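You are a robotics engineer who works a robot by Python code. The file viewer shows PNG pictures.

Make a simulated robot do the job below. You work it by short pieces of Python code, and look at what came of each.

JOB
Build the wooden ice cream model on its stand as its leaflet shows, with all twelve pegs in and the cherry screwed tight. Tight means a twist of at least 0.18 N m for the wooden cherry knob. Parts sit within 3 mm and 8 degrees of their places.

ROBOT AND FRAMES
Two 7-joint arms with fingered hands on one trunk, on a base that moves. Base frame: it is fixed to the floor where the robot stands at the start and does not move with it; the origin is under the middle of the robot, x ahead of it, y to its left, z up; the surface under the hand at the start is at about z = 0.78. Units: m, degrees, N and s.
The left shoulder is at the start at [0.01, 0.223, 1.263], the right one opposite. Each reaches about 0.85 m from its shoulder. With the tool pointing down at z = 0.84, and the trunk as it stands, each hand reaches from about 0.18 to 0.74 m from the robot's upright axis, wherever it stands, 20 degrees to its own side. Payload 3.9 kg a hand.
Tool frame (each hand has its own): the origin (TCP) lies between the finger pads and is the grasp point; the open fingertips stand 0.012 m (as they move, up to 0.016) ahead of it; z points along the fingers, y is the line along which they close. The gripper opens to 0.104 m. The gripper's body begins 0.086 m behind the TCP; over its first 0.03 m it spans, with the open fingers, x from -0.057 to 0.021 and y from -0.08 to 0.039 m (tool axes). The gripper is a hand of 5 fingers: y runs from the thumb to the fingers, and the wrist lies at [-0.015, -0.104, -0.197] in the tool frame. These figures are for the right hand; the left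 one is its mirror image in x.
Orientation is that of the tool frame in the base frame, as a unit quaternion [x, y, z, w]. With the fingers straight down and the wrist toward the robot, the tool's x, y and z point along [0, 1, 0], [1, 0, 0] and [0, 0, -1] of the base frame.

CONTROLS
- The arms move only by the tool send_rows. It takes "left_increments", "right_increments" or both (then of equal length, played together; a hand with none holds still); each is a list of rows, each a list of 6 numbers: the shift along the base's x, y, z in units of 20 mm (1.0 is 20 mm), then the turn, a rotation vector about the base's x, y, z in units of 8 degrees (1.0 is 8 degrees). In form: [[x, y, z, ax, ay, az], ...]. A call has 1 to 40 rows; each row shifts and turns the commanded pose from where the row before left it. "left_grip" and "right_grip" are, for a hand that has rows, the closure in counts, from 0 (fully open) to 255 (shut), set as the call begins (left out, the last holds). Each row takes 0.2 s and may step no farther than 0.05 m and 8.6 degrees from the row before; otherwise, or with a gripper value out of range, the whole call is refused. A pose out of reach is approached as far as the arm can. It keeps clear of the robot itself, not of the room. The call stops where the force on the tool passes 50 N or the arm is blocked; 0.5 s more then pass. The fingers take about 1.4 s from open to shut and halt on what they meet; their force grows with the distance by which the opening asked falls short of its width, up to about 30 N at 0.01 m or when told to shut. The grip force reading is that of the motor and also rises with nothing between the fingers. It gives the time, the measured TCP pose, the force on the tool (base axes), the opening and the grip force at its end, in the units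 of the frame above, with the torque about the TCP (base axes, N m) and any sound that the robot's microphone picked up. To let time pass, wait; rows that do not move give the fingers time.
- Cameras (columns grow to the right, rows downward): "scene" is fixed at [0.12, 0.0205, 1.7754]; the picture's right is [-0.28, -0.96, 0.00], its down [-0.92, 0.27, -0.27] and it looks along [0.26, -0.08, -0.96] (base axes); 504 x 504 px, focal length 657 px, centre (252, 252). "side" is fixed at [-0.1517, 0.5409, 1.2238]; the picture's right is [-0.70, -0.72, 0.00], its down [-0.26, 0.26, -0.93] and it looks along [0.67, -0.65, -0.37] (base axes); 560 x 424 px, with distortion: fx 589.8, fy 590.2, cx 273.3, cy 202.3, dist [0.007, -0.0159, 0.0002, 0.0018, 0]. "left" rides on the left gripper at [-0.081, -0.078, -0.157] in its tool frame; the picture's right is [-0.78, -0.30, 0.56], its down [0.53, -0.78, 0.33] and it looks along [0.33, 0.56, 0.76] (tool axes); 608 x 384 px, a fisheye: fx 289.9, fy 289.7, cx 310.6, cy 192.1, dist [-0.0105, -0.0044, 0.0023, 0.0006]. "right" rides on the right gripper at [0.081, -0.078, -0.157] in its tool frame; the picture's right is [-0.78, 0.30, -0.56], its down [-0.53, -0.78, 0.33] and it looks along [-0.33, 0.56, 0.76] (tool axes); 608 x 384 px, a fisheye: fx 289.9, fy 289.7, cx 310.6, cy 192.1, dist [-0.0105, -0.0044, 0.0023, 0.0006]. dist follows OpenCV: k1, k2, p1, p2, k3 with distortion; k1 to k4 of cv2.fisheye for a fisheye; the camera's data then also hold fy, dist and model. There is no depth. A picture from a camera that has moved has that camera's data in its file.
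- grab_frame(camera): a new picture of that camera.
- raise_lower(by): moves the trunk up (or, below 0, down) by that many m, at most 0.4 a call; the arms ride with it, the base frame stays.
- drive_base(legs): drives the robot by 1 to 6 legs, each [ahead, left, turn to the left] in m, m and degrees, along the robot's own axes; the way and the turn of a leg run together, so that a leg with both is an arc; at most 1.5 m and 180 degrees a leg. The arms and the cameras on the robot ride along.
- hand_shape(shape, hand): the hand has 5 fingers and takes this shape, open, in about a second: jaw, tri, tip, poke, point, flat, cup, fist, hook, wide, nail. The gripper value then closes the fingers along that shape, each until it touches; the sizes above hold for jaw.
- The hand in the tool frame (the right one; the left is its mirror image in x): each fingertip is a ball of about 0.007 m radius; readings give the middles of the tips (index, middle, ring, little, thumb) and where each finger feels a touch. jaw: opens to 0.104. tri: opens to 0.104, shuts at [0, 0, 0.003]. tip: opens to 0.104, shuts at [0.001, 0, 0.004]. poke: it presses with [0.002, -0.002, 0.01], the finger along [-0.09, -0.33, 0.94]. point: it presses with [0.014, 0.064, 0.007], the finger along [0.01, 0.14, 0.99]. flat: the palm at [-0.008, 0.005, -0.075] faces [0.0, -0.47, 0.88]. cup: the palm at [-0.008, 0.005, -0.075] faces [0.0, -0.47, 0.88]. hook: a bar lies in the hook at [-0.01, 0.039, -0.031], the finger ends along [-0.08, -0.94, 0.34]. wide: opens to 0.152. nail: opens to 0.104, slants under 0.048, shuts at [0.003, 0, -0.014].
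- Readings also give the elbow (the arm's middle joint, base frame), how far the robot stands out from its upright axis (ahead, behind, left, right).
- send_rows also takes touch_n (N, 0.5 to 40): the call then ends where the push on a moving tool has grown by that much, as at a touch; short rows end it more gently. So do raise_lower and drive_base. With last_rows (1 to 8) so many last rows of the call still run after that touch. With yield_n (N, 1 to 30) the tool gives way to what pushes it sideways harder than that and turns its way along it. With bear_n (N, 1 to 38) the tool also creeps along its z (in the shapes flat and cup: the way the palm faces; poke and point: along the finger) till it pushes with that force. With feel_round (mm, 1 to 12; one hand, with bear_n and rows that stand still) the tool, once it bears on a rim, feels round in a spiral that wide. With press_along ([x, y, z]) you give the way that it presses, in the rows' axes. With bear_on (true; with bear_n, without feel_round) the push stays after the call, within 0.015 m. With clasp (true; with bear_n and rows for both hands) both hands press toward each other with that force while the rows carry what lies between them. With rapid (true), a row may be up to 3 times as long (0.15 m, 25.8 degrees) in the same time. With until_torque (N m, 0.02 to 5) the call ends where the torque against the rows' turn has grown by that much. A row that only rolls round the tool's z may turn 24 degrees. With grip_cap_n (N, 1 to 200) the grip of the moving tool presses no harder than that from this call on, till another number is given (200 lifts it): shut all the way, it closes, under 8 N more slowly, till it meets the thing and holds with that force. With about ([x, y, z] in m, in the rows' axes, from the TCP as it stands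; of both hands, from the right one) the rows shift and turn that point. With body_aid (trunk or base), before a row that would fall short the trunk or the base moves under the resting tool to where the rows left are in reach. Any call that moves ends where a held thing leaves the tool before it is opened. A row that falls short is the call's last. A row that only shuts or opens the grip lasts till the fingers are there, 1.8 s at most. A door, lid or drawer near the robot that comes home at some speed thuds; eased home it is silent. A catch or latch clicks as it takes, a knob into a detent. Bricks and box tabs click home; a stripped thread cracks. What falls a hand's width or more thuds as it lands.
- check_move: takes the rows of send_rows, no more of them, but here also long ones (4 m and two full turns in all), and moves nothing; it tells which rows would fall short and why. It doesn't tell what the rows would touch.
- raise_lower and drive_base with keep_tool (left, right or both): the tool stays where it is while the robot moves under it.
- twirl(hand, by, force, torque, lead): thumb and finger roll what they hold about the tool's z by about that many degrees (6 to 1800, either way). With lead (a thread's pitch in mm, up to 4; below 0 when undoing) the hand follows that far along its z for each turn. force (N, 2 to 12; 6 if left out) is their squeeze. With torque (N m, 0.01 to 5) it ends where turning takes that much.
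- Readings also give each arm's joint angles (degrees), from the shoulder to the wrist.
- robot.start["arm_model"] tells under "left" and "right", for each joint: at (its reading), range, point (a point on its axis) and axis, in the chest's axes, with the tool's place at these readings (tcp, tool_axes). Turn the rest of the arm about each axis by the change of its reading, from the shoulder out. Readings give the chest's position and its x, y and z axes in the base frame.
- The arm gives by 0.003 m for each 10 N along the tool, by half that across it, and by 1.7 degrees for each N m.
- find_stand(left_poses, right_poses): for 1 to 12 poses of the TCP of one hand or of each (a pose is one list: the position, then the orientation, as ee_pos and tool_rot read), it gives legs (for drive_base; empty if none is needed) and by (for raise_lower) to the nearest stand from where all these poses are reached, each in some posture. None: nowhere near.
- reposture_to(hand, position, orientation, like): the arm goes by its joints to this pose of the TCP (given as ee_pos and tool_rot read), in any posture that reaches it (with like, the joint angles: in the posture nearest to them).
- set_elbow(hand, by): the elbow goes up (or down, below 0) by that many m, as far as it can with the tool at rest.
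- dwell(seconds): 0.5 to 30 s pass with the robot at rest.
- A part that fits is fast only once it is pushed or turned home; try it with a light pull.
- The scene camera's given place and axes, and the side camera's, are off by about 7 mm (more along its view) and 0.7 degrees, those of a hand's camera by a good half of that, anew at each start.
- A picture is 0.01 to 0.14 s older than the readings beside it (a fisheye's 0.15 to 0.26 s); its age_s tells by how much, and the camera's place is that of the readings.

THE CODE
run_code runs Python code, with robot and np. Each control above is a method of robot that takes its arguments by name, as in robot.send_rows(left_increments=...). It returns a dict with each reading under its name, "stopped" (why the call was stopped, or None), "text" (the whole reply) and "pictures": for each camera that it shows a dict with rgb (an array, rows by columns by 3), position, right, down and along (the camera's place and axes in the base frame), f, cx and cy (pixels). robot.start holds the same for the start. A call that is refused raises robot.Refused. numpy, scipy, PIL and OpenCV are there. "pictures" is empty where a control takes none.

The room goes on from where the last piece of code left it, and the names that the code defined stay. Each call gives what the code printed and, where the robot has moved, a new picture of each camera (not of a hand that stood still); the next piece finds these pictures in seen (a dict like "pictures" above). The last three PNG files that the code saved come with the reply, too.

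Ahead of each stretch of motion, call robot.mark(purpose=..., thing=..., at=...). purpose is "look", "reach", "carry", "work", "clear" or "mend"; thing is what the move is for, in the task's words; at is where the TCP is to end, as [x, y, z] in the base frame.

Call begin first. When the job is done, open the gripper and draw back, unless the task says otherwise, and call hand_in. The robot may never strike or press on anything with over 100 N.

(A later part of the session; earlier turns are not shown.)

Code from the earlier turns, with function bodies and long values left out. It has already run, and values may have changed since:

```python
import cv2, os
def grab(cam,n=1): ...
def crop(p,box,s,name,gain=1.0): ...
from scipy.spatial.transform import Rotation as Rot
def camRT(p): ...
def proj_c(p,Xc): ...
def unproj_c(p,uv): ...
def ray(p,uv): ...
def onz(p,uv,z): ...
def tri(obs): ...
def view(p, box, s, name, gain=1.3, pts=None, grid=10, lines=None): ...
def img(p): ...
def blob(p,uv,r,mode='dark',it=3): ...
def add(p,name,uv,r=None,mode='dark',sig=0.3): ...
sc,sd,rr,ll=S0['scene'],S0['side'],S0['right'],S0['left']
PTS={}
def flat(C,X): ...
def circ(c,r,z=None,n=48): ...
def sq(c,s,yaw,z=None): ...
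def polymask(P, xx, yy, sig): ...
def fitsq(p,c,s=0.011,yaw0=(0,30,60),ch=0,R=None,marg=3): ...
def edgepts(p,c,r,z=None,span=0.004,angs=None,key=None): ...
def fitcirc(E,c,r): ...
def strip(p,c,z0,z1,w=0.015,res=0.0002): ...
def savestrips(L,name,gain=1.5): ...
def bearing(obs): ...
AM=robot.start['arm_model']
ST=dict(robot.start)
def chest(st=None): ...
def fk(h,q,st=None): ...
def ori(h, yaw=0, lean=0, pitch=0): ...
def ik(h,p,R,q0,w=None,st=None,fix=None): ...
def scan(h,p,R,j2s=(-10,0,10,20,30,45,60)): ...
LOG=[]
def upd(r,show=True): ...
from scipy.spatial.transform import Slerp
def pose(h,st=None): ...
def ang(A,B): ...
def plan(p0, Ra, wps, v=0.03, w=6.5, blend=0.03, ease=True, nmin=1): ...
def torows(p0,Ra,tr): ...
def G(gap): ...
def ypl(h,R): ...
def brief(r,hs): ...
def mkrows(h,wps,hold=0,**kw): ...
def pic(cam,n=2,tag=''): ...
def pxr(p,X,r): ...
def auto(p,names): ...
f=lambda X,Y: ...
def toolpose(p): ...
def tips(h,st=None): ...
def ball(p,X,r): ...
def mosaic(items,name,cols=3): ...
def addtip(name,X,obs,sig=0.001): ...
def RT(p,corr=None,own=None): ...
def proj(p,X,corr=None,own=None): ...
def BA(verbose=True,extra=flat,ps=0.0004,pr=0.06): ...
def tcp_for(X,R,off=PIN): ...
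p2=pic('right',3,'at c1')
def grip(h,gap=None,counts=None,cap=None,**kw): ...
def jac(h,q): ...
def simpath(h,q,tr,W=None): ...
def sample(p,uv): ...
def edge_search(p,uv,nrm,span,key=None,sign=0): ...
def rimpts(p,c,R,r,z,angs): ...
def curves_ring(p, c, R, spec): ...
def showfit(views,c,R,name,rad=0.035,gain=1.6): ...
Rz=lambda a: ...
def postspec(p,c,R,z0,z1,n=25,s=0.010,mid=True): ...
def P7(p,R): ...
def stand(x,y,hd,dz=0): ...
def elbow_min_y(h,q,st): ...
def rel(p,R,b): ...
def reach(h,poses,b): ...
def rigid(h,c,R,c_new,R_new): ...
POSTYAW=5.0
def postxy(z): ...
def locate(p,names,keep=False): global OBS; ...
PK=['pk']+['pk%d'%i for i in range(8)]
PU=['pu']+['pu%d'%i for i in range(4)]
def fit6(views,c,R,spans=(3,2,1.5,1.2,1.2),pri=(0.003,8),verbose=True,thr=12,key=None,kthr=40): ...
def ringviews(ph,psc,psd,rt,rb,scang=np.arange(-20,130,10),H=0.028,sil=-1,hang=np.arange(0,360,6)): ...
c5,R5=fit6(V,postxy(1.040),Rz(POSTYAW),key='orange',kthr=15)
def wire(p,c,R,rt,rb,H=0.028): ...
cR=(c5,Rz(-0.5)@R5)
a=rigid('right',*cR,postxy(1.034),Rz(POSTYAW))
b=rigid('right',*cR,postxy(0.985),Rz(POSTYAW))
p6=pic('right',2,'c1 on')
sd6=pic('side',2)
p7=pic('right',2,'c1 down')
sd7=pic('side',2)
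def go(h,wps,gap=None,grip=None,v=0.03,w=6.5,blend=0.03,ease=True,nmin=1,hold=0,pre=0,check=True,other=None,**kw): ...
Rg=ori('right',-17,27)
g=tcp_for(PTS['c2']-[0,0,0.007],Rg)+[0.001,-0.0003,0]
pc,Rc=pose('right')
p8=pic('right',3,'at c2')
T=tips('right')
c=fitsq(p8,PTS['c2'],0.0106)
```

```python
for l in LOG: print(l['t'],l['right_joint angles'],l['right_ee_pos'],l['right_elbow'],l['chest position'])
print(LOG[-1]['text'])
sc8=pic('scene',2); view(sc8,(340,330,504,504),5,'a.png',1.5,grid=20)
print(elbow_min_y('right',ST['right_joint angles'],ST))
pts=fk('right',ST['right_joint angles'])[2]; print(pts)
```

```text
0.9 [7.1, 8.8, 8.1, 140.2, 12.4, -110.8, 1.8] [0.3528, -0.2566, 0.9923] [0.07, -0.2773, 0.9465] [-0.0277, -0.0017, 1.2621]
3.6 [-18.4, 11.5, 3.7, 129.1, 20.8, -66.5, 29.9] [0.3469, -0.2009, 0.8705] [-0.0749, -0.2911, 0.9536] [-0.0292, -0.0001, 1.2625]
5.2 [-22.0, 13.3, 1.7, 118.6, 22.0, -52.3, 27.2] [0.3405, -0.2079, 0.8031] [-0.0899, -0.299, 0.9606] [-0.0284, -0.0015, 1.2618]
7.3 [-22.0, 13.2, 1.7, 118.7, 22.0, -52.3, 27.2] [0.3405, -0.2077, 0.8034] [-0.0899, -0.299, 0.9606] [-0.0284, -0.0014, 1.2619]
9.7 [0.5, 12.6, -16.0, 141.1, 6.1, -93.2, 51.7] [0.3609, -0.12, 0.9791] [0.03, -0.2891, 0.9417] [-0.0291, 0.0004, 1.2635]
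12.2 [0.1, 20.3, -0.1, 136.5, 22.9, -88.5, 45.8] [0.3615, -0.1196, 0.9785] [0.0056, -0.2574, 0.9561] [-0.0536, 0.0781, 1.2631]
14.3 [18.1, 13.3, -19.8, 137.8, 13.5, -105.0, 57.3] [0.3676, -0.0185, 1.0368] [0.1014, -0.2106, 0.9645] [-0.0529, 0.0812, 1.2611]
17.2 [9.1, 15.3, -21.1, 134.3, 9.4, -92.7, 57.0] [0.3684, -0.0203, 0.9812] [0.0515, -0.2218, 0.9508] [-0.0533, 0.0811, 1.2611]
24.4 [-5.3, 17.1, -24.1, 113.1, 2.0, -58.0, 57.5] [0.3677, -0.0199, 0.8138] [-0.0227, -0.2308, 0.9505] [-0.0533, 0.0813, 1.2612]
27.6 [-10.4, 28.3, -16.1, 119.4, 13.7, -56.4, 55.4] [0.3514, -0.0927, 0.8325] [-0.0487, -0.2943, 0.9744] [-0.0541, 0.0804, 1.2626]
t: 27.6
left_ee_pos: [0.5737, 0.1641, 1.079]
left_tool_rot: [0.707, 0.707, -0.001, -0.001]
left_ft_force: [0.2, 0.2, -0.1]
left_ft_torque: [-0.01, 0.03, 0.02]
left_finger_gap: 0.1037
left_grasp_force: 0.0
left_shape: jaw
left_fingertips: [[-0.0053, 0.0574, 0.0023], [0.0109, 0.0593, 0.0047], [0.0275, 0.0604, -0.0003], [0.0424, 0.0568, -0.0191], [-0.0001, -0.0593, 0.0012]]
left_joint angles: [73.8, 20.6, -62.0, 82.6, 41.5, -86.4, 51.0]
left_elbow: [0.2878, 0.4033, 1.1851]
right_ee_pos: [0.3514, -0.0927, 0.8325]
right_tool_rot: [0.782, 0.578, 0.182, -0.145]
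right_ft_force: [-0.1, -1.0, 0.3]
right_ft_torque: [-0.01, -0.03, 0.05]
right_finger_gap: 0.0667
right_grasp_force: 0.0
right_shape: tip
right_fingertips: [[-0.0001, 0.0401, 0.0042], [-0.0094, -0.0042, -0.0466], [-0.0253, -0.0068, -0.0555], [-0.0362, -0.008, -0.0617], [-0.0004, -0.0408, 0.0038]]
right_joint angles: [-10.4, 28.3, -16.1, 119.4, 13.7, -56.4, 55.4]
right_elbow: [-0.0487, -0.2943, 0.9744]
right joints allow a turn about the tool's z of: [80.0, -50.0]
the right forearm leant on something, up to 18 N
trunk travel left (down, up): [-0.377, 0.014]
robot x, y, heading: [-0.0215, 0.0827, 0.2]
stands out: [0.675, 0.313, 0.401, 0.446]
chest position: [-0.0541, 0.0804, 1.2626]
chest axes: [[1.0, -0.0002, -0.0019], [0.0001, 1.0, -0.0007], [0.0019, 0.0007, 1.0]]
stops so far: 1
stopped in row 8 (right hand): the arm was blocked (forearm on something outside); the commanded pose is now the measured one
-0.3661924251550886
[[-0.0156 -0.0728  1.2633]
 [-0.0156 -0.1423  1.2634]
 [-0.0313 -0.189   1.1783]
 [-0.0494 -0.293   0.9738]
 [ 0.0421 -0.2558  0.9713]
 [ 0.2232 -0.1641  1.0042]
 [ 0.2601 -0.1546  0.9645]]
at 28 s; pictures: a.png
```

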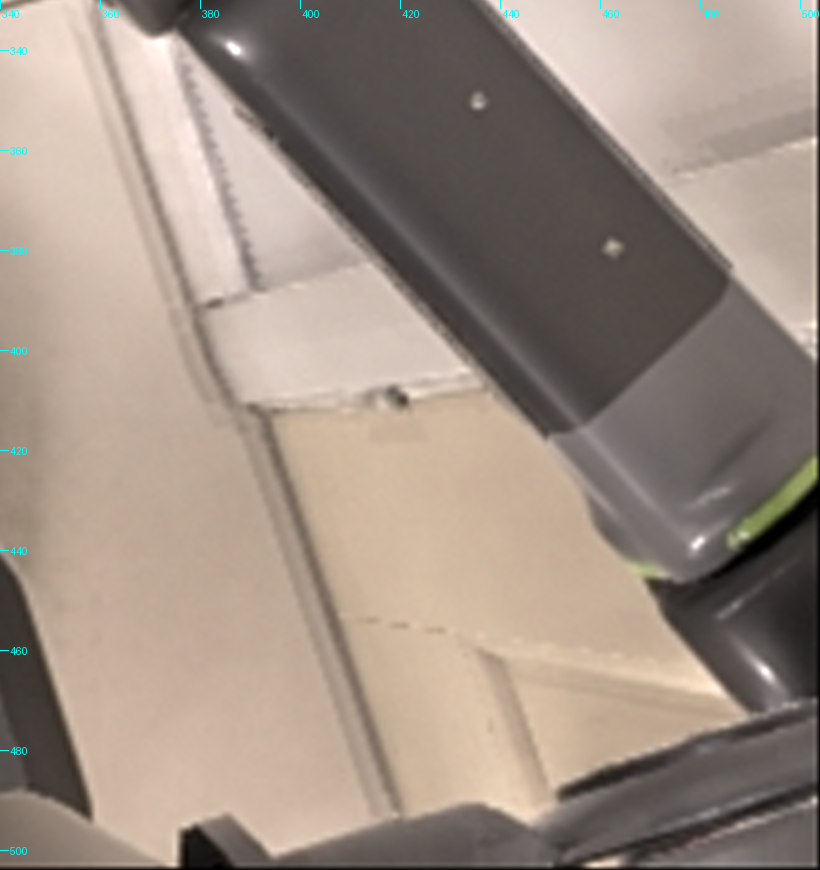

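```python
def swivel(h,q,st):
    pts=fk(h,q,st)[2]; S,E,W=pts[1],pts[3],pts[5]; a=(W-S)/np.linalg.norm(W-S); e=(E-S)-a*((E-S)@a); d=np.array([0,0,-1.]); d=d-a*(d@a); d/=np.linalg.norm(d)
    return np.degrees(np.arctan2(np.cross(d,e)@a,d@e)),np.round(W-S,3)
for l in [robot.start]+LOG: print(l['t'],swivel('right',l['right_joint angles'],l),l['stands out'][3]-l['robot x, y, heading'][1],round(elbow_min_y('right',l['right_joint angles'],l),3))
def seg(i,W,k=0,qref=None):
    a,b=LOG[i],LOG[i+1]; Ra,ta=chest(a); Rb,tb=chest(b)
    q=np.array(a['right_joint angles'],float); pa,A,_=fk('right',q,a); pb,B,_=fk('right',b['right_joint angles'],a); n=8; nrow=(b['t']-a['t'])
    sl=Slerp([0,1],Rot.from_matrix([A,B]))
    for t in np.linspace(0,1,n+1)[1:]:
        J,p,R=JAC(q,a); e=np.concatenate([pa+t*(pb-pa)-p,Rot.from_matrix(sl(t).as_matrix()@R.T).as_rotvec()]); Ji=np.linalg.pinv(J*W); dq=W*(Ji@e)
        if k: dq+=W*((np.eye(7)-Ji@(J*W))@((qref-q)/W))*(1-np.exp(-k*nrow/n))
        q=q+dq
    return q
def JAC(q,st,h='right'):
    m=AM[h]; R=np.eye(3); t=np.zeros(3); P=[];A=[]
    for i in range(7):
        a=np.array(m['axis'][i]); a=a/np.linalg.norm(a); p=np.array(m['point'][i]); P.append(R@p+t); A.append(R@a)
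        Ri=cv2.Rodrigues(a*np.radians(q[i]-m['at'][i]))[0]; t=R@(p-Ri@p)+t; R=R@Ri
    Rc,tc=chest(st); x=R@np.array(m['tcp'])+t; P=np.array(P);A=np.array(A)
    return np.concatenate([np.cross(A,x-P)@Rc.T,A@Rc.T],1).T*np.pi/180,Rc@x+tc,Rc@R@np.array(m['tool_axes']).T
for i in range(len(LOG)-1): print(i,np.round(seg(i,np.ones(7)),1),LOG[i+1]['right_joint angles'])
```

```text
0.0 (np.float64(-7.991203955034249), array([ 0.237, -0.048, -0.073])) 0.335 -0.341
0.9 (np.float64(-7.990011411103217), array([ 0.237, -0.048, -0.073])) 0.335 -0.341
3.6 (np.float64(-17.640664394942835), array([ 0.207, -0.047, -0.223])) 0.349 -0.354
5.2 (np.float64(-22.56695089909328), array([ 0.201, -0.055, -0.29 ])) 0.359 -0.365
7.3 (np.float64(-22.390472906212665), array([ 0.201, -0.054, -0.289])) 0.359 -0.364
9.7 (np.float64(-13.811666375626919), array([ 0.218,  0.038, -0.114])) 0.354 -0.357
12.2 (np.float64(-22.44351801735427), array([ 0.243, -0.042, -0.114])) 0.3204 -0.327
14.3 (np.float64(-18.552484410107652), array([ 0.254,  0.052, -0.057])) 0.27449999999999997 -0.281
17.2 (np.float64(-19.034408090006767), array([ 0.254,  0.053, -0.111])) 0.2875 -0.292
24.4 (np.float64(-19.658348501793707), array([ 0.254,  0.053, -0.279])) 0.2984 -0.302
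27.6 (np.float64(-35.930159641264304), array([ 0.239, -0.022, -0.259])) 0.3633 -0.366
0 [-14.9  -9.5  15.9 129.2  19.4 -74.4   7.3] [-18.4, 11.5, 3.7, 129.1, 20.8, -66.5, 29.9]
1 [-21.9  11.5   2.9 118.6  22.4 -53.   24.9] [-22.0, 13.3, 1.7, 118.6, 22.0, -52.3, 27.2]
2 [-22.   13.2   1.7 118.7  22.  -52.3  27.2] [-22.0, 13.2, 1.7, 118.7, 22.0, -52.3, 27.2]
3 [ -2.3   1.5 -10.3 141.3   2.2 -94.1  39.4] [0.5, 12.6, -16.0, 141.1, 6.1, -93.2, 51.7]
4 [  0.1  20.5  -0.2 136.5  23.  -88.4  46. ] [0.1, 20.3, -0.1, 136.5, 22.9, -88.5, 45.8]
5 [  17.1   10.3  -18.1  137.9   11.6 -105.8   53.9] [18.1, 13.3, -19.8, 137.8, 13.5, -105.0, 57.3]
6 [  9.1  15.4 -21.2 134.3   9.4 -92.7  57.1] [9.1, 15.3, -21.1, 134.3, 9.4, -92.7, 57.0]
7 [ -5.6  16.8 -23.8 113.2   2.  -58.   57.1] [-5.3, 17.1, -24.1, 113.1, 2.0, -58.0, 57.5]
8 [-10.2  28.8 -16.5 119.4  13.6 -56.3  56.1] [-10.4, 28.3, -16.1, 119.4, 13.7, -56.4, 55.4]
at 28 s; pictures: none, as the robot has not moved
```

```python
robot.mark(purpose='mend',thing='right elbow clear of the door',at=list(pose('right')[0]))
r=upd(robot.set_elbow(hand='right',by=-0.035),False); brief(r,['right']); print(r['stands out'],r['robot x, y, heading'])
def sim(h,wps,q=None,st=None,start=None,j2min=12.5,verbose=True,**kw):
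    st=st or ST; q=np.array(st[h+'_joint angles'] if q is None else q,float); lo,hi=np.array(AM[h]['range']).T
    p0,Ra=start or pose(h,st); out=[]; kw.setdefault('v',0.015)
    for p,R in plan(p0,Ra,wps,**kw):
        for it in range(2):
            J,a,B=JAC(q,st,h); e=np.concatenate([p-a,Rot.from_matrix(R@B.T).as_rotvec()]); q=q+np.linalg.pinv(J)@e
            lim=j2min if q[0]<25 else j2min-(q[0]-25)*0.6
            if q[1]<lim:
                n=np.linalg.svd(J)[2][-1]
                if abs(n[1])>0.1: q=q+n*(lim-q[1])/n[1]
        pts=fk(h,q,st)[2]; out.append((q.copy(),pts,elbow_min_y(h,q,st)))
    Q=np.array([o[0] for o in out]); i=int(np.argmin([o[2] for o in out]))
    if verbose: print('sim end q',np.round(q),'elbow',np.round(out[-1][1][3],3),'| min elbow edge y %.3f at x %.2f'%(out[i][2],out[i][1][3][0]),'min wrist y %.3f'%min(o[1][5][1] for o in out),'limit margin',np.round(np.minimum(Q-lo,hi-Q).min(0)).astype(int))
    return q,out
q,o=sim('right',[(g+[0.002,0.01,0.028],Rg),(g,Rg)])
```

```text
t 28.8 right [ 0.3515 -0.0929  0.8327] yaw/lean/pitch [-16.84  26.9    0.94] F [-0.2, -0.6, 0.6] T [0.01, -0.01, 0.01] gap 0.0667 gf 0.1 
   q [-13.7, 5.0, 0.8, 119.4, 15.3, -62.8, 26.8] elbow [-0.074, -0.1703, 0.9387] stopped None
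   > the right forearm leant on something, up to 9 N
   > stops so far: 1
[0.675, 0.312, 0.4, 0.302] [-0.0215, 0.0825, 0.2]
sim end q [-17.  17.   1. 114.  24. -52.  30.] elbow [-0.089 -0.239  0.959] | min elbow edge y -0.307 at x -0.09 min wrist y -0.212 limit margin [ 49  36 144  25 140  55 137]
at 29 s; pictures: scene, side
```

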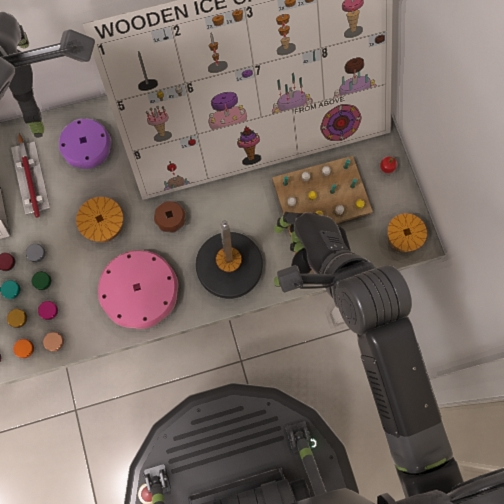

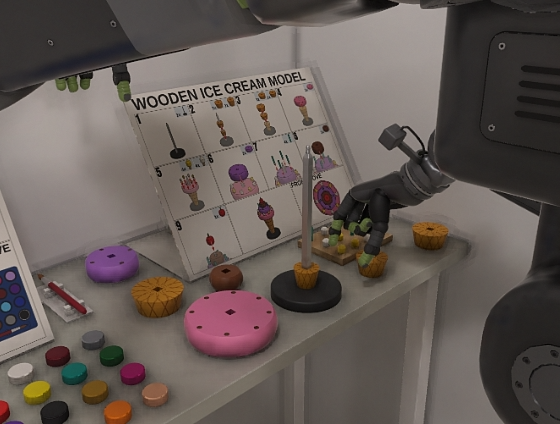

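```python
def chain(h,segs,st,q,start,j2min=12.5):
    for nm,wps in segs:
        print('%-9s'%nm,end=' '); q,o=sim(h,wps,q=q,st=st,start=start,j2min=j2min); start=(np.array(wps[-1][0],float),wps[-1][1])
    return q,start
A_=lambda *a:np.array(a,float)
def pegsegs(yp,yt):
    S=[]
    for pk,hl in [((0.402,-0.141),(0.418,-0.015)),((0.402,-0.244),(0.368,-0.069)),((0.471,-0.245),(0.318,-0.023)),((0.436,-0.175),(0.368,0.031))]:
        S+=[('peg',[(A_(pk[0],pk[1],0.97),ori('right',yp)),(A_(*pk,0.80),ori('right',yp))]),('hole',[(A_(pk[0],pk[1],0.97),ori('right',yp)),(A_(*hl,0.98),ori('right',yt)),(A_(*hl,0.945),ori('right',yt))])]
    return S
segs=[('c2',[(g+[0.002,0.01,0.028],Rg),(g,Rg)]),('hover',[(A_(.35,-.13,1.0),Rg),(A_(.368,-.019,1.04),Rg)]),('down',[(A_(.368,-.019,.845),Rg)]),
 ('c3',[(A_(.35,-.09,.87),Rg),(A_(.335,-.27,.86),ori('right',-112,27)),(A_(.335,-.297,.803),ori('right',-112,27))]),
 ('hover',[(A_(.335,-.27,.87),ori('right',-112,27)),(A_(.36,-.1,1.04),ori('right',-30,27)),(A_(.368,-.019,1.04),ori('right',-19,27))]),('down',[(A_(.368,-.019,.873),ori('right',-19,27))]),
 ('park',[(A_(.35,-.12,.9),ori('right',-19,27))])]+pegsegs(0,0)
for b in [(-0.0215,0.0825,0.2),(-0.03,0.15,0.2)]:
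    st=stand(*b); print(b); q,e=ik('right',*pose('right'),ST['right_joint angles'],st=st,fix=(1,8 if b[1]<.1 else 14))
    chain('right',segs,st,q,pose('right'))
```

```text
(-0.0215, 0.0825, 0.2)
c2        sim end q [-17.  17.   1. 114.  24. -52.  30.] elbow [-0.089 -0.239  0.959] | min elbow edge y -0.307 at x -0.09 min wrist y -0.212 limit margin [ 49  36 144  25 140  54 137]
hover     sim end q [  18.   12.  -20.  138.   12. -106.   57.] elbow [ 0.103 -0.204  0.964] | min elbow edge y -0.332 at x -0.00 min wrist y -0.211 limit margin [ 49  36 127   4 137   9 115]
down      sim end q [ -4.  17. -23. 118.   2. -63.  57.] elbow [-0.022 -0.227  0.947] | min elbow edge y -0.300 at x -0.01 min wrist y -0.087 limit margin [ 62  36 124   7 153  11 115]
c3        sim end q [ -4.  13.  -7. 105. -32. -98. 125.] elbow [-0.019 -0.213  0.943] | min elbow edge y -0.346 at x -0.05 min wrist y -0.162 limit margin [ 50  36 125  16 130  10  47]
hover     sim end q [  22.   19.  -25.  138.   14. -105.   67.] elbow [ 0.116 -0.241  0.98 ] | min elbow edge y -0.351 at x 0.06 min wrist y -0.159 limit margin [ 62  36 122   1 130   6  48]
down      sim end q [  1.  24. -30. 122.   2. -69.  69.] elbow [ 0.008 -0.264  0.96 ] | min elbow edge y -0.338 at x 0.01 min wrist y -0.082 limit margin [ 67  43 117   6 150  12 103]
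park      sim end q [ -7.  41. -16. 129.  18. -63.  67.] elbow [-0.028 -0.352  1.012] | min elbow edge y -0.426 at x -0.03 min wrist y -0.183 limit margin [ 59  48 118  15 146  46 104]
peg       sim end q [ 12.  39. -37. 106.  13. -63.  45.] elbow [ 0.055 -0.337  1.01 ] | min elbow edge y -0.438 at x 0.05 min wrist y -0.182 limit margin [ 61  62 110  15 136  29 106]
hole      sim end q [ 33.  24. -46. 116.  14. -96.  51.] elbow [ 0.163 -0.261  1.016] | min elbow edge y -0.432 at x 0.09 min wrist y -0.156 limit margin [ 78  47 101  20 137  15 121]
peg       sim end q [  6.  49. -27. 102.  26. -52.  35.] elbow [ 0.025 -0.382  1.045] | min elbow edge y -0.489 at x 0.04 min wrist y -0.259 limit margin [ 72  48 102  21 124  20 122]
hole      sim end q [ 26.  36. -42. 129.  17. -95.  53.] elbow [ 0.117 -0.321  1.023] | min elbow edge y -0.489 at x 0.05 min wrist y -0.259 limit margin [ 72  59 105  13 123  17 119]
peg       sim end q [ 19.  43. -32.  88.  30. -51.  28.] elbow [ 0.082 -0.357  1.037] | min elbow edge y -0.463 at x 0.10 min wrist y -0.260 limit margin [ 85  60 106  16 123  21 120]
hole      sim end q [  26.   31.  -52.  135.   10. -104.   60.] elbow [ 0.122 -0.294  1.008] | min elbow edge y -0.463 at x 0.10 min wrist y -0.260 limit margin [ 86  53  95   7 123   8 112]
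peg       sim end q [ 18.  42. -39.  99.  20. -57.  42.] elbow [ 0.076 -0.35   1.028] | min elbow edge y -0.450 at x 0.11 min wrist y -0.190 limit margin [ 84  55  96   9 131  12 113]
hole      sim end q [  35.   21.  -56.  122.   10. -103.   60.] elbow [ 0.171 -0.242  1.013] | min elbow edge y -0.450 at x 0.11 min wrist y -0.190 limit margin [ 84  43  91  19 131   9 112]
(-0.03, 0.15, 0.2)
c2        sim end q [-16.  19.  12. 109.  37. -54.  17.] elbow [-0.089 -0.181  0.96 ] | min elbow edge y -0.251 at x -0.09 min wrist y -0.212 limit margin [ 50  38 135  29 127  54 148]
hover     sim end q [  15.   20.   -7.  137.   24. -102.   52.] elbow [ 0.077 -0.183  0.971] | min elbow edge y -0.297 at x -0.01 min wrist y -0.211 limit margin [ 50  42 131   7 125  13 120]
down      sim end q [ -8.  18. -10. 117.  14. -61.  44.] elbow [-0.046 -0.172  0.951] | min elbow edge y -0.253 at x 0.04 min wrist y -0.087 limit margin [ 58  41 137   7 141  15 120]
c3        sim end q [ -3.  13.   5. 102. -30. -89. 116.] elbow [-0.023 -0.149  0.944] | min elbow edge y -0.286 at x -0.07 min wrist y -0.162 limit margin [ 50  36 138  19 133  18  56]
hover     sim end q [ 17.  27. -11. 138.  25. -99.  61.] elbow [ 0.079 -0.216  0.987] | min elbow edge y -0.314 at x 0.03 min wrist y -0.159 limit margin [ 61  36 136   4 133  15  56]
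down      sim end q [ -5.  26. -16. 122.  13. -65.  56.] elbow [-0.028 -0.209  0.965] | min elbow edge y -0.290 at x 0.04 min wrist y -0.082 limit margin [ 61  49 131   7 139  17 111]
park      sim end q [-14.  41.  -0. 124.  32. -59.  52.] elbow [-0.062 -0.286  1.016] | min elbow edge y -0.360 at x -0.06 min wrist y -0.183 limit margin [ 52  50 132  19 132  50 116]
peg       sim end q [  6.  41. -25. 103.  21. -57.  33.] elbow [ 0.023 -0.282  1.015] | min elbow edge y -0.390 at x 0.04 min wrist y -0.182 limit margin [ 55  64 122  19 129  36 121]
hole      sim end q [ 28.  31. -36. 118.  19. -91.  43.] elbow [ 0.125 -0.232  1.018] | min elbow edge y -0.387 at x 0.06 min wrist y -0.156 limit margin [ 73  54 111  22 130  20 129]
peg       sim end q [  2.  49. -16.  95.  37. -48.  19.] elbow [ 0.004 -0.318  1.046] | min elbow edge y -0.429 at x 0.02 min wrist y -0.259 limit margin [ 68  55 112  25 116  25 129]
hole      sim end q [ 18.  43. -29. 128.  24. -87.  45.] elbow [ 0.069 -0.29   1.036] | min elbow edge y -0.430 at x 0.02 min wrist y -0.259 limit margin [ 68  66 118  14 116  25 127]
peg       sim end q [ 18.  44. -23.  80.  40. -48.  13.] elbow [ 0.069 -0.295  1.04 ] | min elbow edge y -0.406 at x 0.08 min wrist y -0.260 limit margin [ 84  67 119  17 117  28 128]
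hole      sim end q [ 17.  40. -37. 137.  16. -95.  52.] elbow [ 0.068 -0.275  1.021] | min elbow edge y -0.407 at x 0.07 min wrist y -0.260 limit margin [ 83  63 110   6 117  16 120]
peg       sim end q [ 13.  44. -28.  94.  28. -53.  29.] elbow [ 0.049 -0.294  1.033] | min elbow edge y -0.402 at x 0.07 min wrist y -0.190 limit margin [ 79  64 111   8 124  21 120]
hole      sim end q [ 28.  30. -45. 125.  14. -98.  53.] elbow [ 0.127 -0.222  1.014] | min elbow edge y -0.401 at x 0.07 min wrist y -0.190 limit margin [ 80  52 102  17 124  14 119]
at 29 s; pictures: none, as the robot has not moved
```

```python
for by in (0.13,0.17,0.21):
    b=(-0.03,by,0.2)
    for y in (15,0,-15):
        print(by,y,reach('left',[((0.368,-0.019,0.90),ori('left',y,27)),((0.368,-0.019,1.045),ori('left',y,27))],b))
    print('  R',reach('right',[((0.335,-0.297,0.803),ori('right',-112,27)),((0.454,-0.31,0.795),ori('right',-100,0)),((0.471,-0.245,0.81),ori('right',-30,10)),((0.368,-0.019,1.02),ori('right',0,0))],b))
for b in [(-0.03,0.17,0.2),(-0.03,0.21,0.2)]:
    st=stand(*b); print(b)
    q,e=ik('right',A_(.368,-.019,.945),ori('right',0,12),ST['right_joint angles'],st=st,fix=(1,13))
    S=[]
    for pk,hl,yp in [((0.402,-0.141),(0.418,-0.015),0),((0.402,-0.244),(0.368,-0.069),-35),((0.471,-0.245),(0.318,-0.023),-35),((0.436,-0.175),(0.368,0.031),-20)]:
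        S+=[('peg',[(A_(pk[0],pk[1],0.97),ori('right',yp,12)),(A_(*pk,0.80),ori('right',yp,12))]),('hole',[(A_(pk[0],pk[1],0.97),ori('right',yp,12)),(A_(*hl,0.98),ori('right',0,12)),(A_(*hl,0.945),ori('right',0,12))])]
    chain('right',S,st,q,(A_(.368,-.019,.945),ori('right',0,12)))
```

```text
0.13 15 legs: [] by: 0.0
0.13 0 legs: [] by: 0.0
0.13 -15 legs: [] by: 0.0
  R legs: [] by: -0.1
0.17 15 legs: [] by: 0.0
0.17 0 legs: [] by: 0.0
0.17 -15 legs: [] by: 0.0
  R legs: [] by: -0.2
0.21 15 legs: [] by: 0.0
0.21 0 legs: [] by: 0.0
0.21 -15 legs: [] by: 0.0
  R legs: [] by: -0.2
(-0.03, 0.17, 0.2)
peg       sim end q [  1.  17.  10.  97.  32. -65.  -5.] elbow [ 0.    -0.152  0.951] | min elbow edge y -0.254 at x 0.05 min wrist y -0.197 limit margin [ 67  37 135  17 129  22 154]
hole      sim end q [ 14.  13.  -5. 117.  19. -91.  18.] elbow [ 0.073 -0.124  0.958] | min elbow edge y -0.253 at x 0.05 min wrist y -0.197 limit margin [ 67  36 135  24 129  19 153]
peg       sim end q [  0.  15.  18.  97.  12. -63.  24.] elbow [-0.003 -0.145  0.949] | min elbow edge y -0.253 at x 0.05 min wrist y -0.230 limit margin [ 66  36 127  24 145  22 145]
hole      sim end q [  5.  18.   5. 126.  27. -92.  15.] elbow [ 0.022 -0.155  0.955] | min elbow edge y -0.254 at x 0.05 min wrist y -0.230 limit margin [ 66  38 127  16 136  17 145]
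peg       sim end q [ 12.  17.  13.  83.  10. -60.  26.] elbow [ 0.062 -0.152  0.962] | min elbow edge y -0.250 at x 0.10 min wrist y -0.231 limit margin [ 71  40 133  19 137  23 145]
hole      sim end q [ -2.  15.  -1. 136.  20. -94.  19.] elbow [-0.016 -0.134  0.945] | min elbow edge y -0.250 at x 0.10 min wrist y -0.231 limit margin [ 64  38 133   6 142  14 145]
peg       sim end q [  5.  15.  10.  94.  17. -63.  15.] elbow [ 0.022 -0.143  0.951] | min elbow edge y -0.241 at x 0.07 min wrist y -0.192 limit margin [ 64  38 136   8 142  21 151]
hole      sim end q [  9.  13. -14. 127.  13. -93.  27.] elbow [ 0.044 -0.12   0.949] | min elbow edge y -0.240 at x 0.07 min wrist y -0.192 limit margin [ 71  36 133  15 144  15 145]
(-0.03, 0.21, 0.2)
peg       sim end q [  3.  17.  17.  94.  36. -68. -13.] elbow [ 0.009 -0.112  0.952] | min elbow edge y -0.218 at x 0.05 min wrist y -0.197 limit margin [ 69  37 128  18 126  21 159]
hole      sim end q [ 13.  13.   2. 116.  22. -91.  12.] elbow [ 0.068 -0.089  0.958] | min elbow edge y -0.218 at x 0.05 min wrist y -0.197 limit margin [ 69  36 128  26 127  18 159]
peg       sim end q [  3.  15.  24.  92.  15. -63.  15.] elbow [ 0.01  -0.107  0.951] | min elbow edge y -0.218 at x 0.05 min wrist y -0.230 limit margin [ 69  37 121  27 142  22 152]
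hole      sim end q [  5.  18.  13. 123.  31. -92.   7.] elbow [ 0.02  -0.115  0.954] | min elbow edge y -0.219 at x 0.05 min wrist y -0.230 limit margin [ 69  39 121  19 132  17 152]
peg       sim end q [ 15.  18.  19.  78.  13. -59.  18.] elbow [ 0.073 -0.118  0.968] | min elbow edge y -0.217 at x 0.10 min wrist y -0.231 limit margin [ 71  41 128  21 133  23 151]
hole      sim end q [ -3.  13.   9. 135.  25. -94.  11.] elbow [-0.022 -0.091  0.944] | min elbow edge y -0.217 at x 0.10 min wrist y -0.231 limit margin [ 63  36 128   8 137  14 151]
peg       sim end q [  7.  15.  17.  90.  21. -63.   6.] elbow [ 0.031 -0.103  0.952] | min elbow edge y -0.205 at x 0.07 min wrist y -0.192 limit margin [ 64  37 129  10 138  20 158]
hole      sim end q [  7.  12.  -5. 127.  18. -93.  19.] elbow [ 0.033 -0.082  0.947] | min elbow edge y -0.204 at x 0.08 min wrist y -0.192 limit margin [ 73  36 129  15 141  15 152]
at 29 s; pictures: scene, side
```

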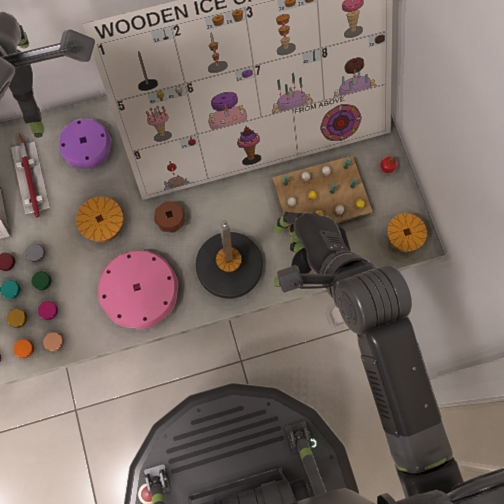

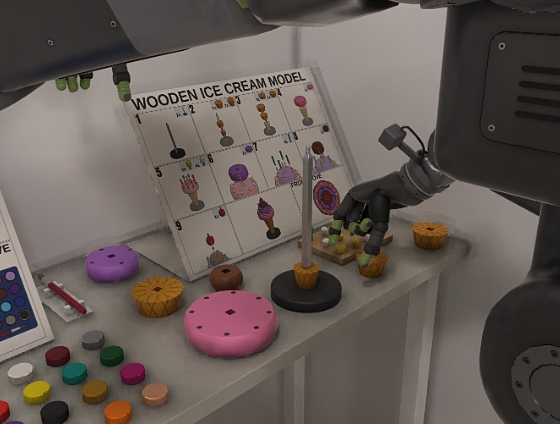

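```python
robot.mark(purpose='mend',thing='right elbow clear of the door',at=list(pose('right')[0]))
r=upd(robot.drive_base(legs=[[-0.008,0.078,0]],keep_tool='right'),False); brief(r,['right']); print(r['stands out'],r['robot x, y, heading'])
wps=[(g+[0.002,0.01,0.028],Rg),(g,Rg)]
q,o=sim('right',wps)
assert min(k[2] for k in o)>-0.31
robot.mark(purpose='reach',thing='second cone ring',at=list(g))
r=go('right',wps,v=0.02,blend=0.012)
p8=pic('right',3,'at c2'); T=tips('right')
c=fitsq(p8,PTS['c2'],0.0106); print(c, 'pinch mid',T[[0,4]].mean(0))
view(p8,(220,150,400,330),5,'a.png',1.5,lines=[ball(p8,T[i],0.007) for i in (0,4)]+[proj(p8,circ(PTS['c2'],0.0245))])
```

```text
t 30.9 right [ 0.3514 -0.0947  0.8333] yaw/lean/pitch [-16.84  26.9    0.94] F [-0.8, -0.3, -0.6] T [-0.01, -0.03, 0.0] gap 0.0667 gf 0.1 
   q [-12.8, 14.6, 8.8, 115.4, 29.1, -61.7, 22.9] elbow [-0.0748, -0.1486, 0.952] stopped None
   > stops so far: 1
[0.675, 0.312, 0.4, 0.369] [-0.0342, 0.1595, 0.0]
sim end q [-15.  19.  13. 108.  38. -54.  16.] elbow [-0.088 -0.174  0.961] | min elbow edge y -0.244 at x -0.09 min wrist y -0.212 limit margin [ 51  38 134  29 126  54 150]
t 32.4 right [ 0.3424 -0.1445  0.8025] yaw/lean/pitch [-16.9   26.98   0.29] F [-0.1, -0.9, -0.5] T [-0.03, -0.02, 0.04] gap 0.0667 gf 0.2 
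   q [-15.7, 19.1, 12.7, 108.1, 38.7, -54.1, 15.8] elbow [-0.089, -0.1766, 0.9649] stopped None
   > right joints allow a turn about the tool's z of: [100.0, -190.0]
   > stops so far: 1
(array([ 0.3423, -0.1425,  0.8066]), np.float64(10.679911866156013), np.float64(3.6968183197375026), np.float64(0.8814414618906248), np.float64(5.297004042534957)) pinch mid [ 0.3425 -0.1429  0.7988]
at 32 s; pictures: scene, right, left, side, a.png
```

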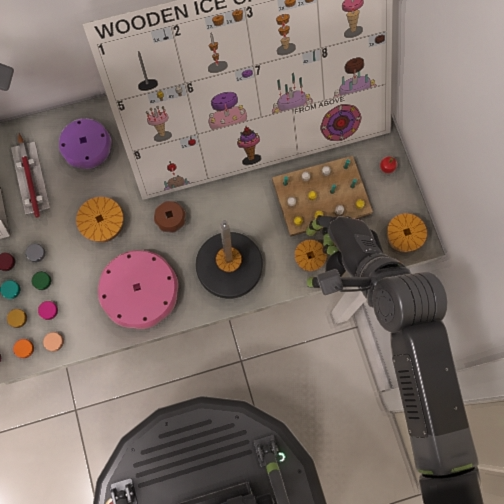

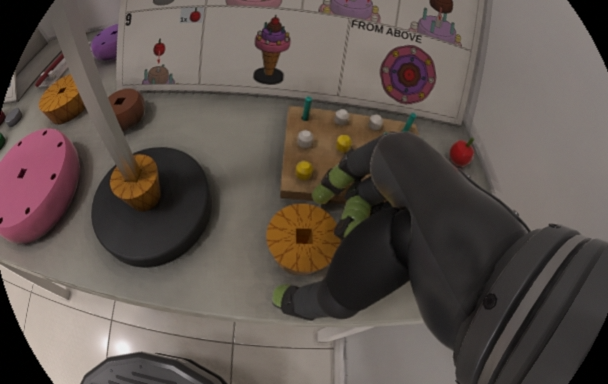

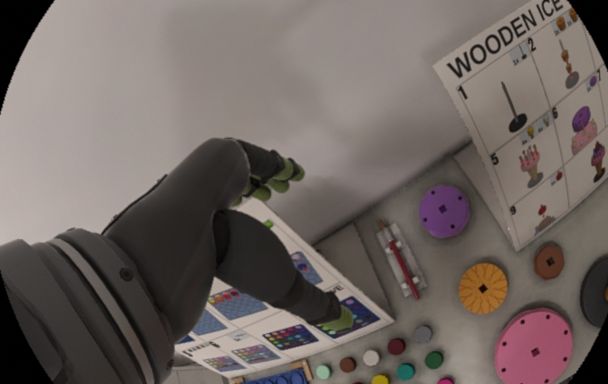

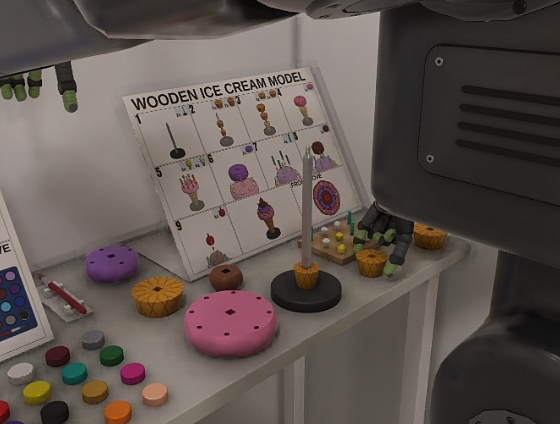

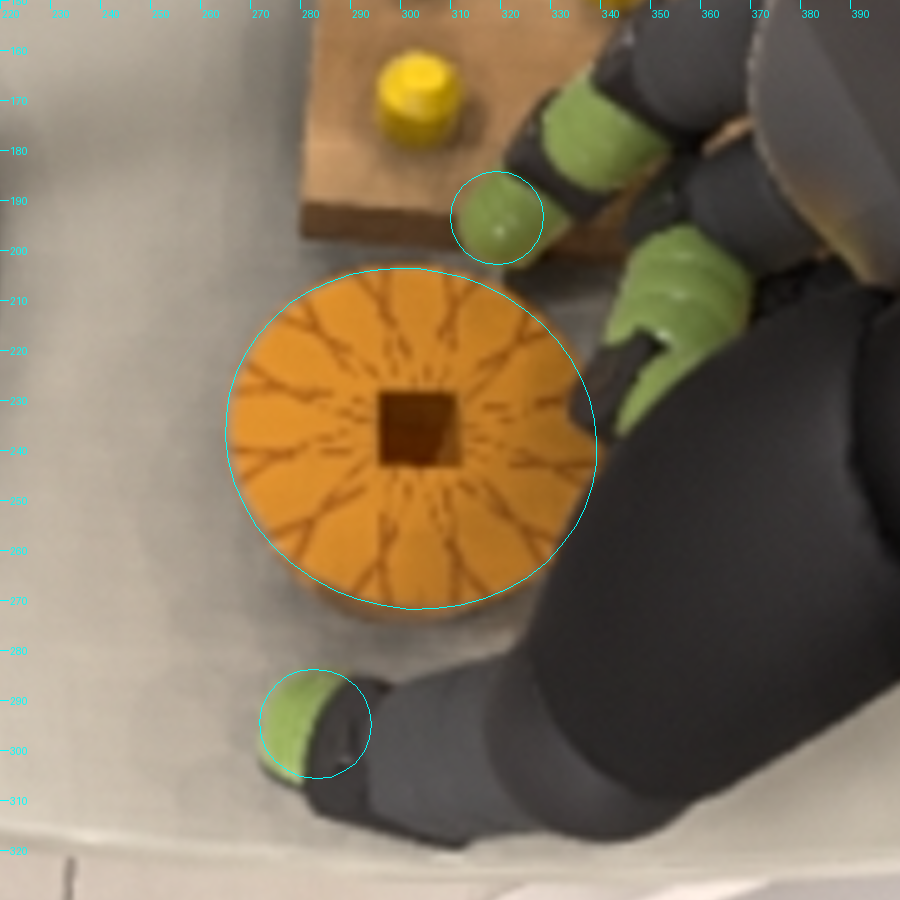

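```python
def standfit(p,ang=None): return fitcirc(edgepts(p,postxy(0.7935),.052,angs=ang,span=0.003),postxy(0.79),.052)[0]
sc8=pic('scene',2); sd8=pic('side',2)
print('base',standfit(sc,np.arange(-100,130,5)),standfit(sc8,np.arange(-100,130,5)))
locate(p8,PK[:1]+['c2','y2','w3','y1','w1','w2','br'])
V=[(p,postspec(p,postxy(1.0),Rz(5),0.84,0.89 if p is p8 else 0.98),0.4) for p in (p8,sd8,sc8)]; fit6(V,postxy(1.0),Rz(5),spans=(1.5,1,1,1),pri=(0.001,2))
V=[(p,postspec(p,postxy(1.0),Rz(5),0.84,0.89 if p is p2 else 0.98),0.4) for p in (p2,sd,sc)]; fit6(V,postxy(1.0),Rz(5),spans=(1.5,1,1,1),pri=(0.001,2))
r=grip('right',counts=255,cap=8)
p9=pic('right',3,'c2 held'); p9['own']=p8['own']
HANG=np.concatenate([np.arange(-70,150,5),np.arange(185,225,5)])
V=ringviews(p9,None,None,0.0245,0.0187,hang=HANG); c,R=fit6(V,PTS['c2']+[0,0,0.001],Rz(3.2),key='orange',kthr=15); print(fitsq(p9,c,0.0106)); showfit(V,c,R,'a.png',rad=0.04)
cR=(c,R)
```

```text
base [ 0.3665 -0.0183  0.0523] [ 0.3665 -0.0183  0.0522]
own [-0.5  0.2  0.1] [-0.01 -0.04  0.  ] {'pk': 0.1, 'c2': 0.1, 'y2': 0.2, 'w3': 0.7, 'y1': 0.4, 'w1': 5.0, 'w2': 3.6, 'br': 0.2}
c [ 0.3678 -0.0192  1.    ] yaw,tiltY,tiltX [ 4.5  -0.09  0.25] sd [0.25 0.19 1.   0.09 0.12 0.48] med res 0.43 n 194
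c [ 0.3679 -0.0191  1.    ] yaw,tiltY,tiltX [5.01 0.02 0.3 ] sd [0.23 0.17 1.   0.09 0.11 0.47] med res 0.37 n 206
t 34.3 right [ 0.3422 -0.1448  0.8024] yaw/lean/pitch [-16.9   26.98   0.29] F [0.8, 0.4, 0.4] T [-0.01, 0.04, -0.01] gap 0.0415 gf 8.0 
   q [-15.7, 19.1, 12.7, 108.2, 38.7, -54.1, 15.8] elbow [-0.089, -0.1766, 0.9649] stopped None
   > left_mean force: [0.06, -0.04, 0.02]
   > right_mean force: [0.09, -0.21, -0.23]
   > right_touch: [[-0.0001, 0.0205, 0.0025], -, -, -, [0.0009, -0.0242, 0.0021]]
   > right joints allow a turn about the tool's z of: [100.0, -190.0]
   > stops so far: 1
   tips [[-0.0002, 0.0263, 0.0028], [-0.009, -0.0041, -0.0521], [-0.0246, -0.0075, -0.0599], [-0.0351, -0.0079, -0.0664], [-0.0001, -0.0299, 0.003]]
c [ 0.3411 -0.1424  0.808 ] yaw,tiltY,tiltX [ 2.28 -1.27 -0.38] sd [0.13 0.03 0.32 0.3  0.39 1.21] med res 0.33 n 77
(array([ 0.3412, -0.1423,  0.808 ]), np.float64(10.722706088625122), np.float64(2.6492729984937284), np.float64(0.7433549003551857), np.float64(5.35403084945809))
at 34 s; pictures: scene, right, side, a.png
```

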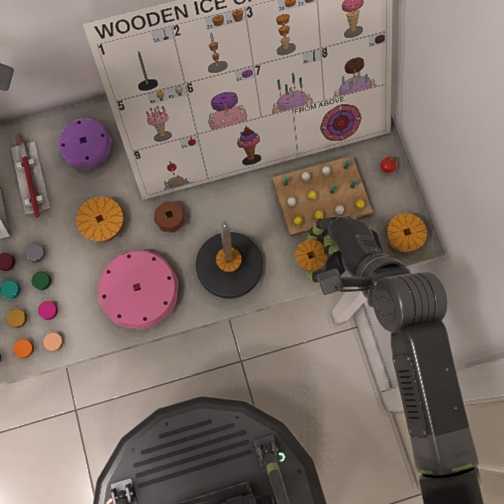

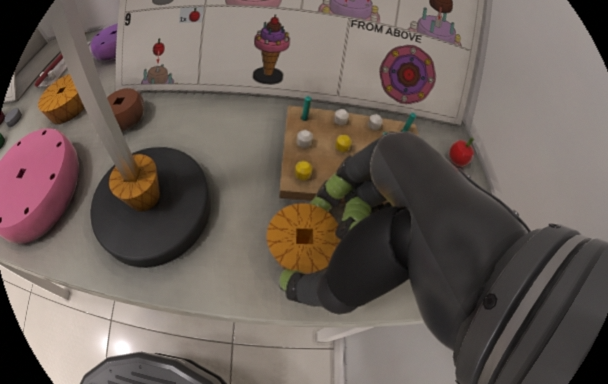

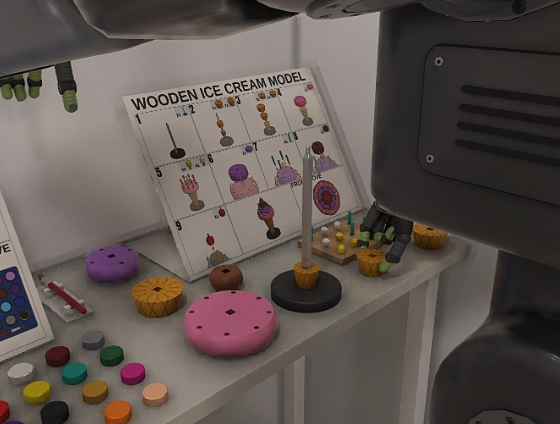

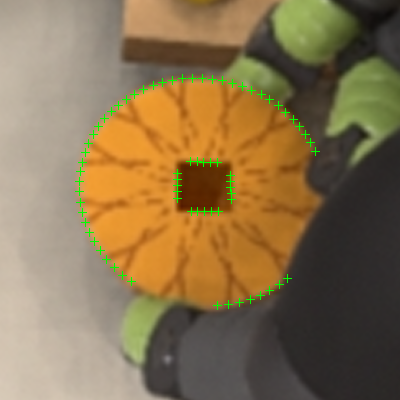

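```python
def safe(h,wps,lim=-0.315,**kw):
    if h=='right':
        q,o=sim(h,wps,**kw); assert min(k[2] for k in o)>lim,'elbow'
tgt=rigid('right',*cR,postxy(1.041),Rz(POSTYAW)); pc,Rc=pose('right')
wps=[(pc+[0,0.002,0.05],Rc),((0.362,-0.075,tgt[0][2]+0.006),tgt[1]),tgt]
safe('right',wps)
robot.mark(purpose='carry',thing='second cone ring',at=[0.368,-0.019,0.845])
r=go('right',wps,v=0.03,blend=0.02)
def measure_ring(h,rt,rb,z,use_side=True,use_scene=True,hang=None,sil=-1,feat=None):
    ph=pic(h,3,'hover'); psd=pic('side',3) if use_side else None; psc=pic('scene',3) if use_scene else None
    locate(ph,feat or PK+PU[:4]+['c4','br'],keep=True)
    V=ringviews(ph,psc,psd,rt,rb,hang=HANG if hang is None else hang,sil=sil); c,R=fit6(V,postxy(z),Rz(POSTYAW),key='orange',kthr=15); showfit(V,c,R,'a.png',rad=rt+0.016,gain=1.3)
    fit6(V[:1],c,R,key='orange',kthr=15); f_=fitsq(ph,c,0.0106); print(f_,'offset mm',np.round((c-postxy(c[2]))*1e3,2))
    return c,R,f_[2]
c,R,yw=measure_ring('right',0.0245,0.0187,1.041)
```

```text
sim end q [  15.   21.   -4.  135.   29. -101.   49.] elbow [ 0.074 -0.183  0.974] | min elbow edge y -0.281 at x 0.03 min wrist y -0.213 limit margin [ 50  42 133   9 125  14 123]
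t 37.1 right [ 0.37   -0.0224  1.0364] yaw/lean/pitch [-14.18  27.09   1.5 ] F [1.3, 0.2, 0.4] T [0.02, -0.02, 0.0] gap 0.0418 gf 8.2 
   q [14.9, 21.4, -3.6, 135.4, 29.4, -100.7, 49.0] elbow [0.0739, -0.1832, 0.9761] stopped None
   > right_touch: [[-0.0004, 0.0213, 0.0025], -, -, -, [0.001, -0.0237, 0.0016]]
   > right joints allow a turn about the tool's z of: [20.0, -240.0]
   > stops so far: 1
own [ 3.6  0.4 -0.7] [0.02 0.1  0.01] {'pk': 0.1, 'pk0': 0.1, 'pk1': 0.2, 'pk2': 0.0, 'pk3': 0.1, 'pk4': 0.0, 'pk5': 0.1, 'pk6': 0.3, 'pk7': 0.1, 'pu': 0.1, 'pu0': 0.3, 'pu1': 0.2, 'pu2': 0.1, 'c4': 0.3, 'br': 0.3}
c [ 0.3702 -0.0197  1.0418] yaw,tiltY,tiltX [ 1.84 -0.11  0.23] sd [0.07 0.11 0.11 0.46 0.32 1.69] med res 0.38 n 75
c [ 0.3697 -0.0243  1.0431] yaw,tiltY,tiltX [ 2.67  0.31 -0.2 ] sd [0.15 0.04 0.36 0.32 0.42 1.2 ] med res 0.46 n 77
(array([ 0.3703, -0.0243,  1.0418]), np.float64(10.638100152460606), np.float64(4.8152265571025055), np.float64(0.8874155691855047), np.float64(5.681243820847704)) offset mm [ 2.12 -0.38  0.  ]
at 37 s; pictures: scene, right, side, a.png
```

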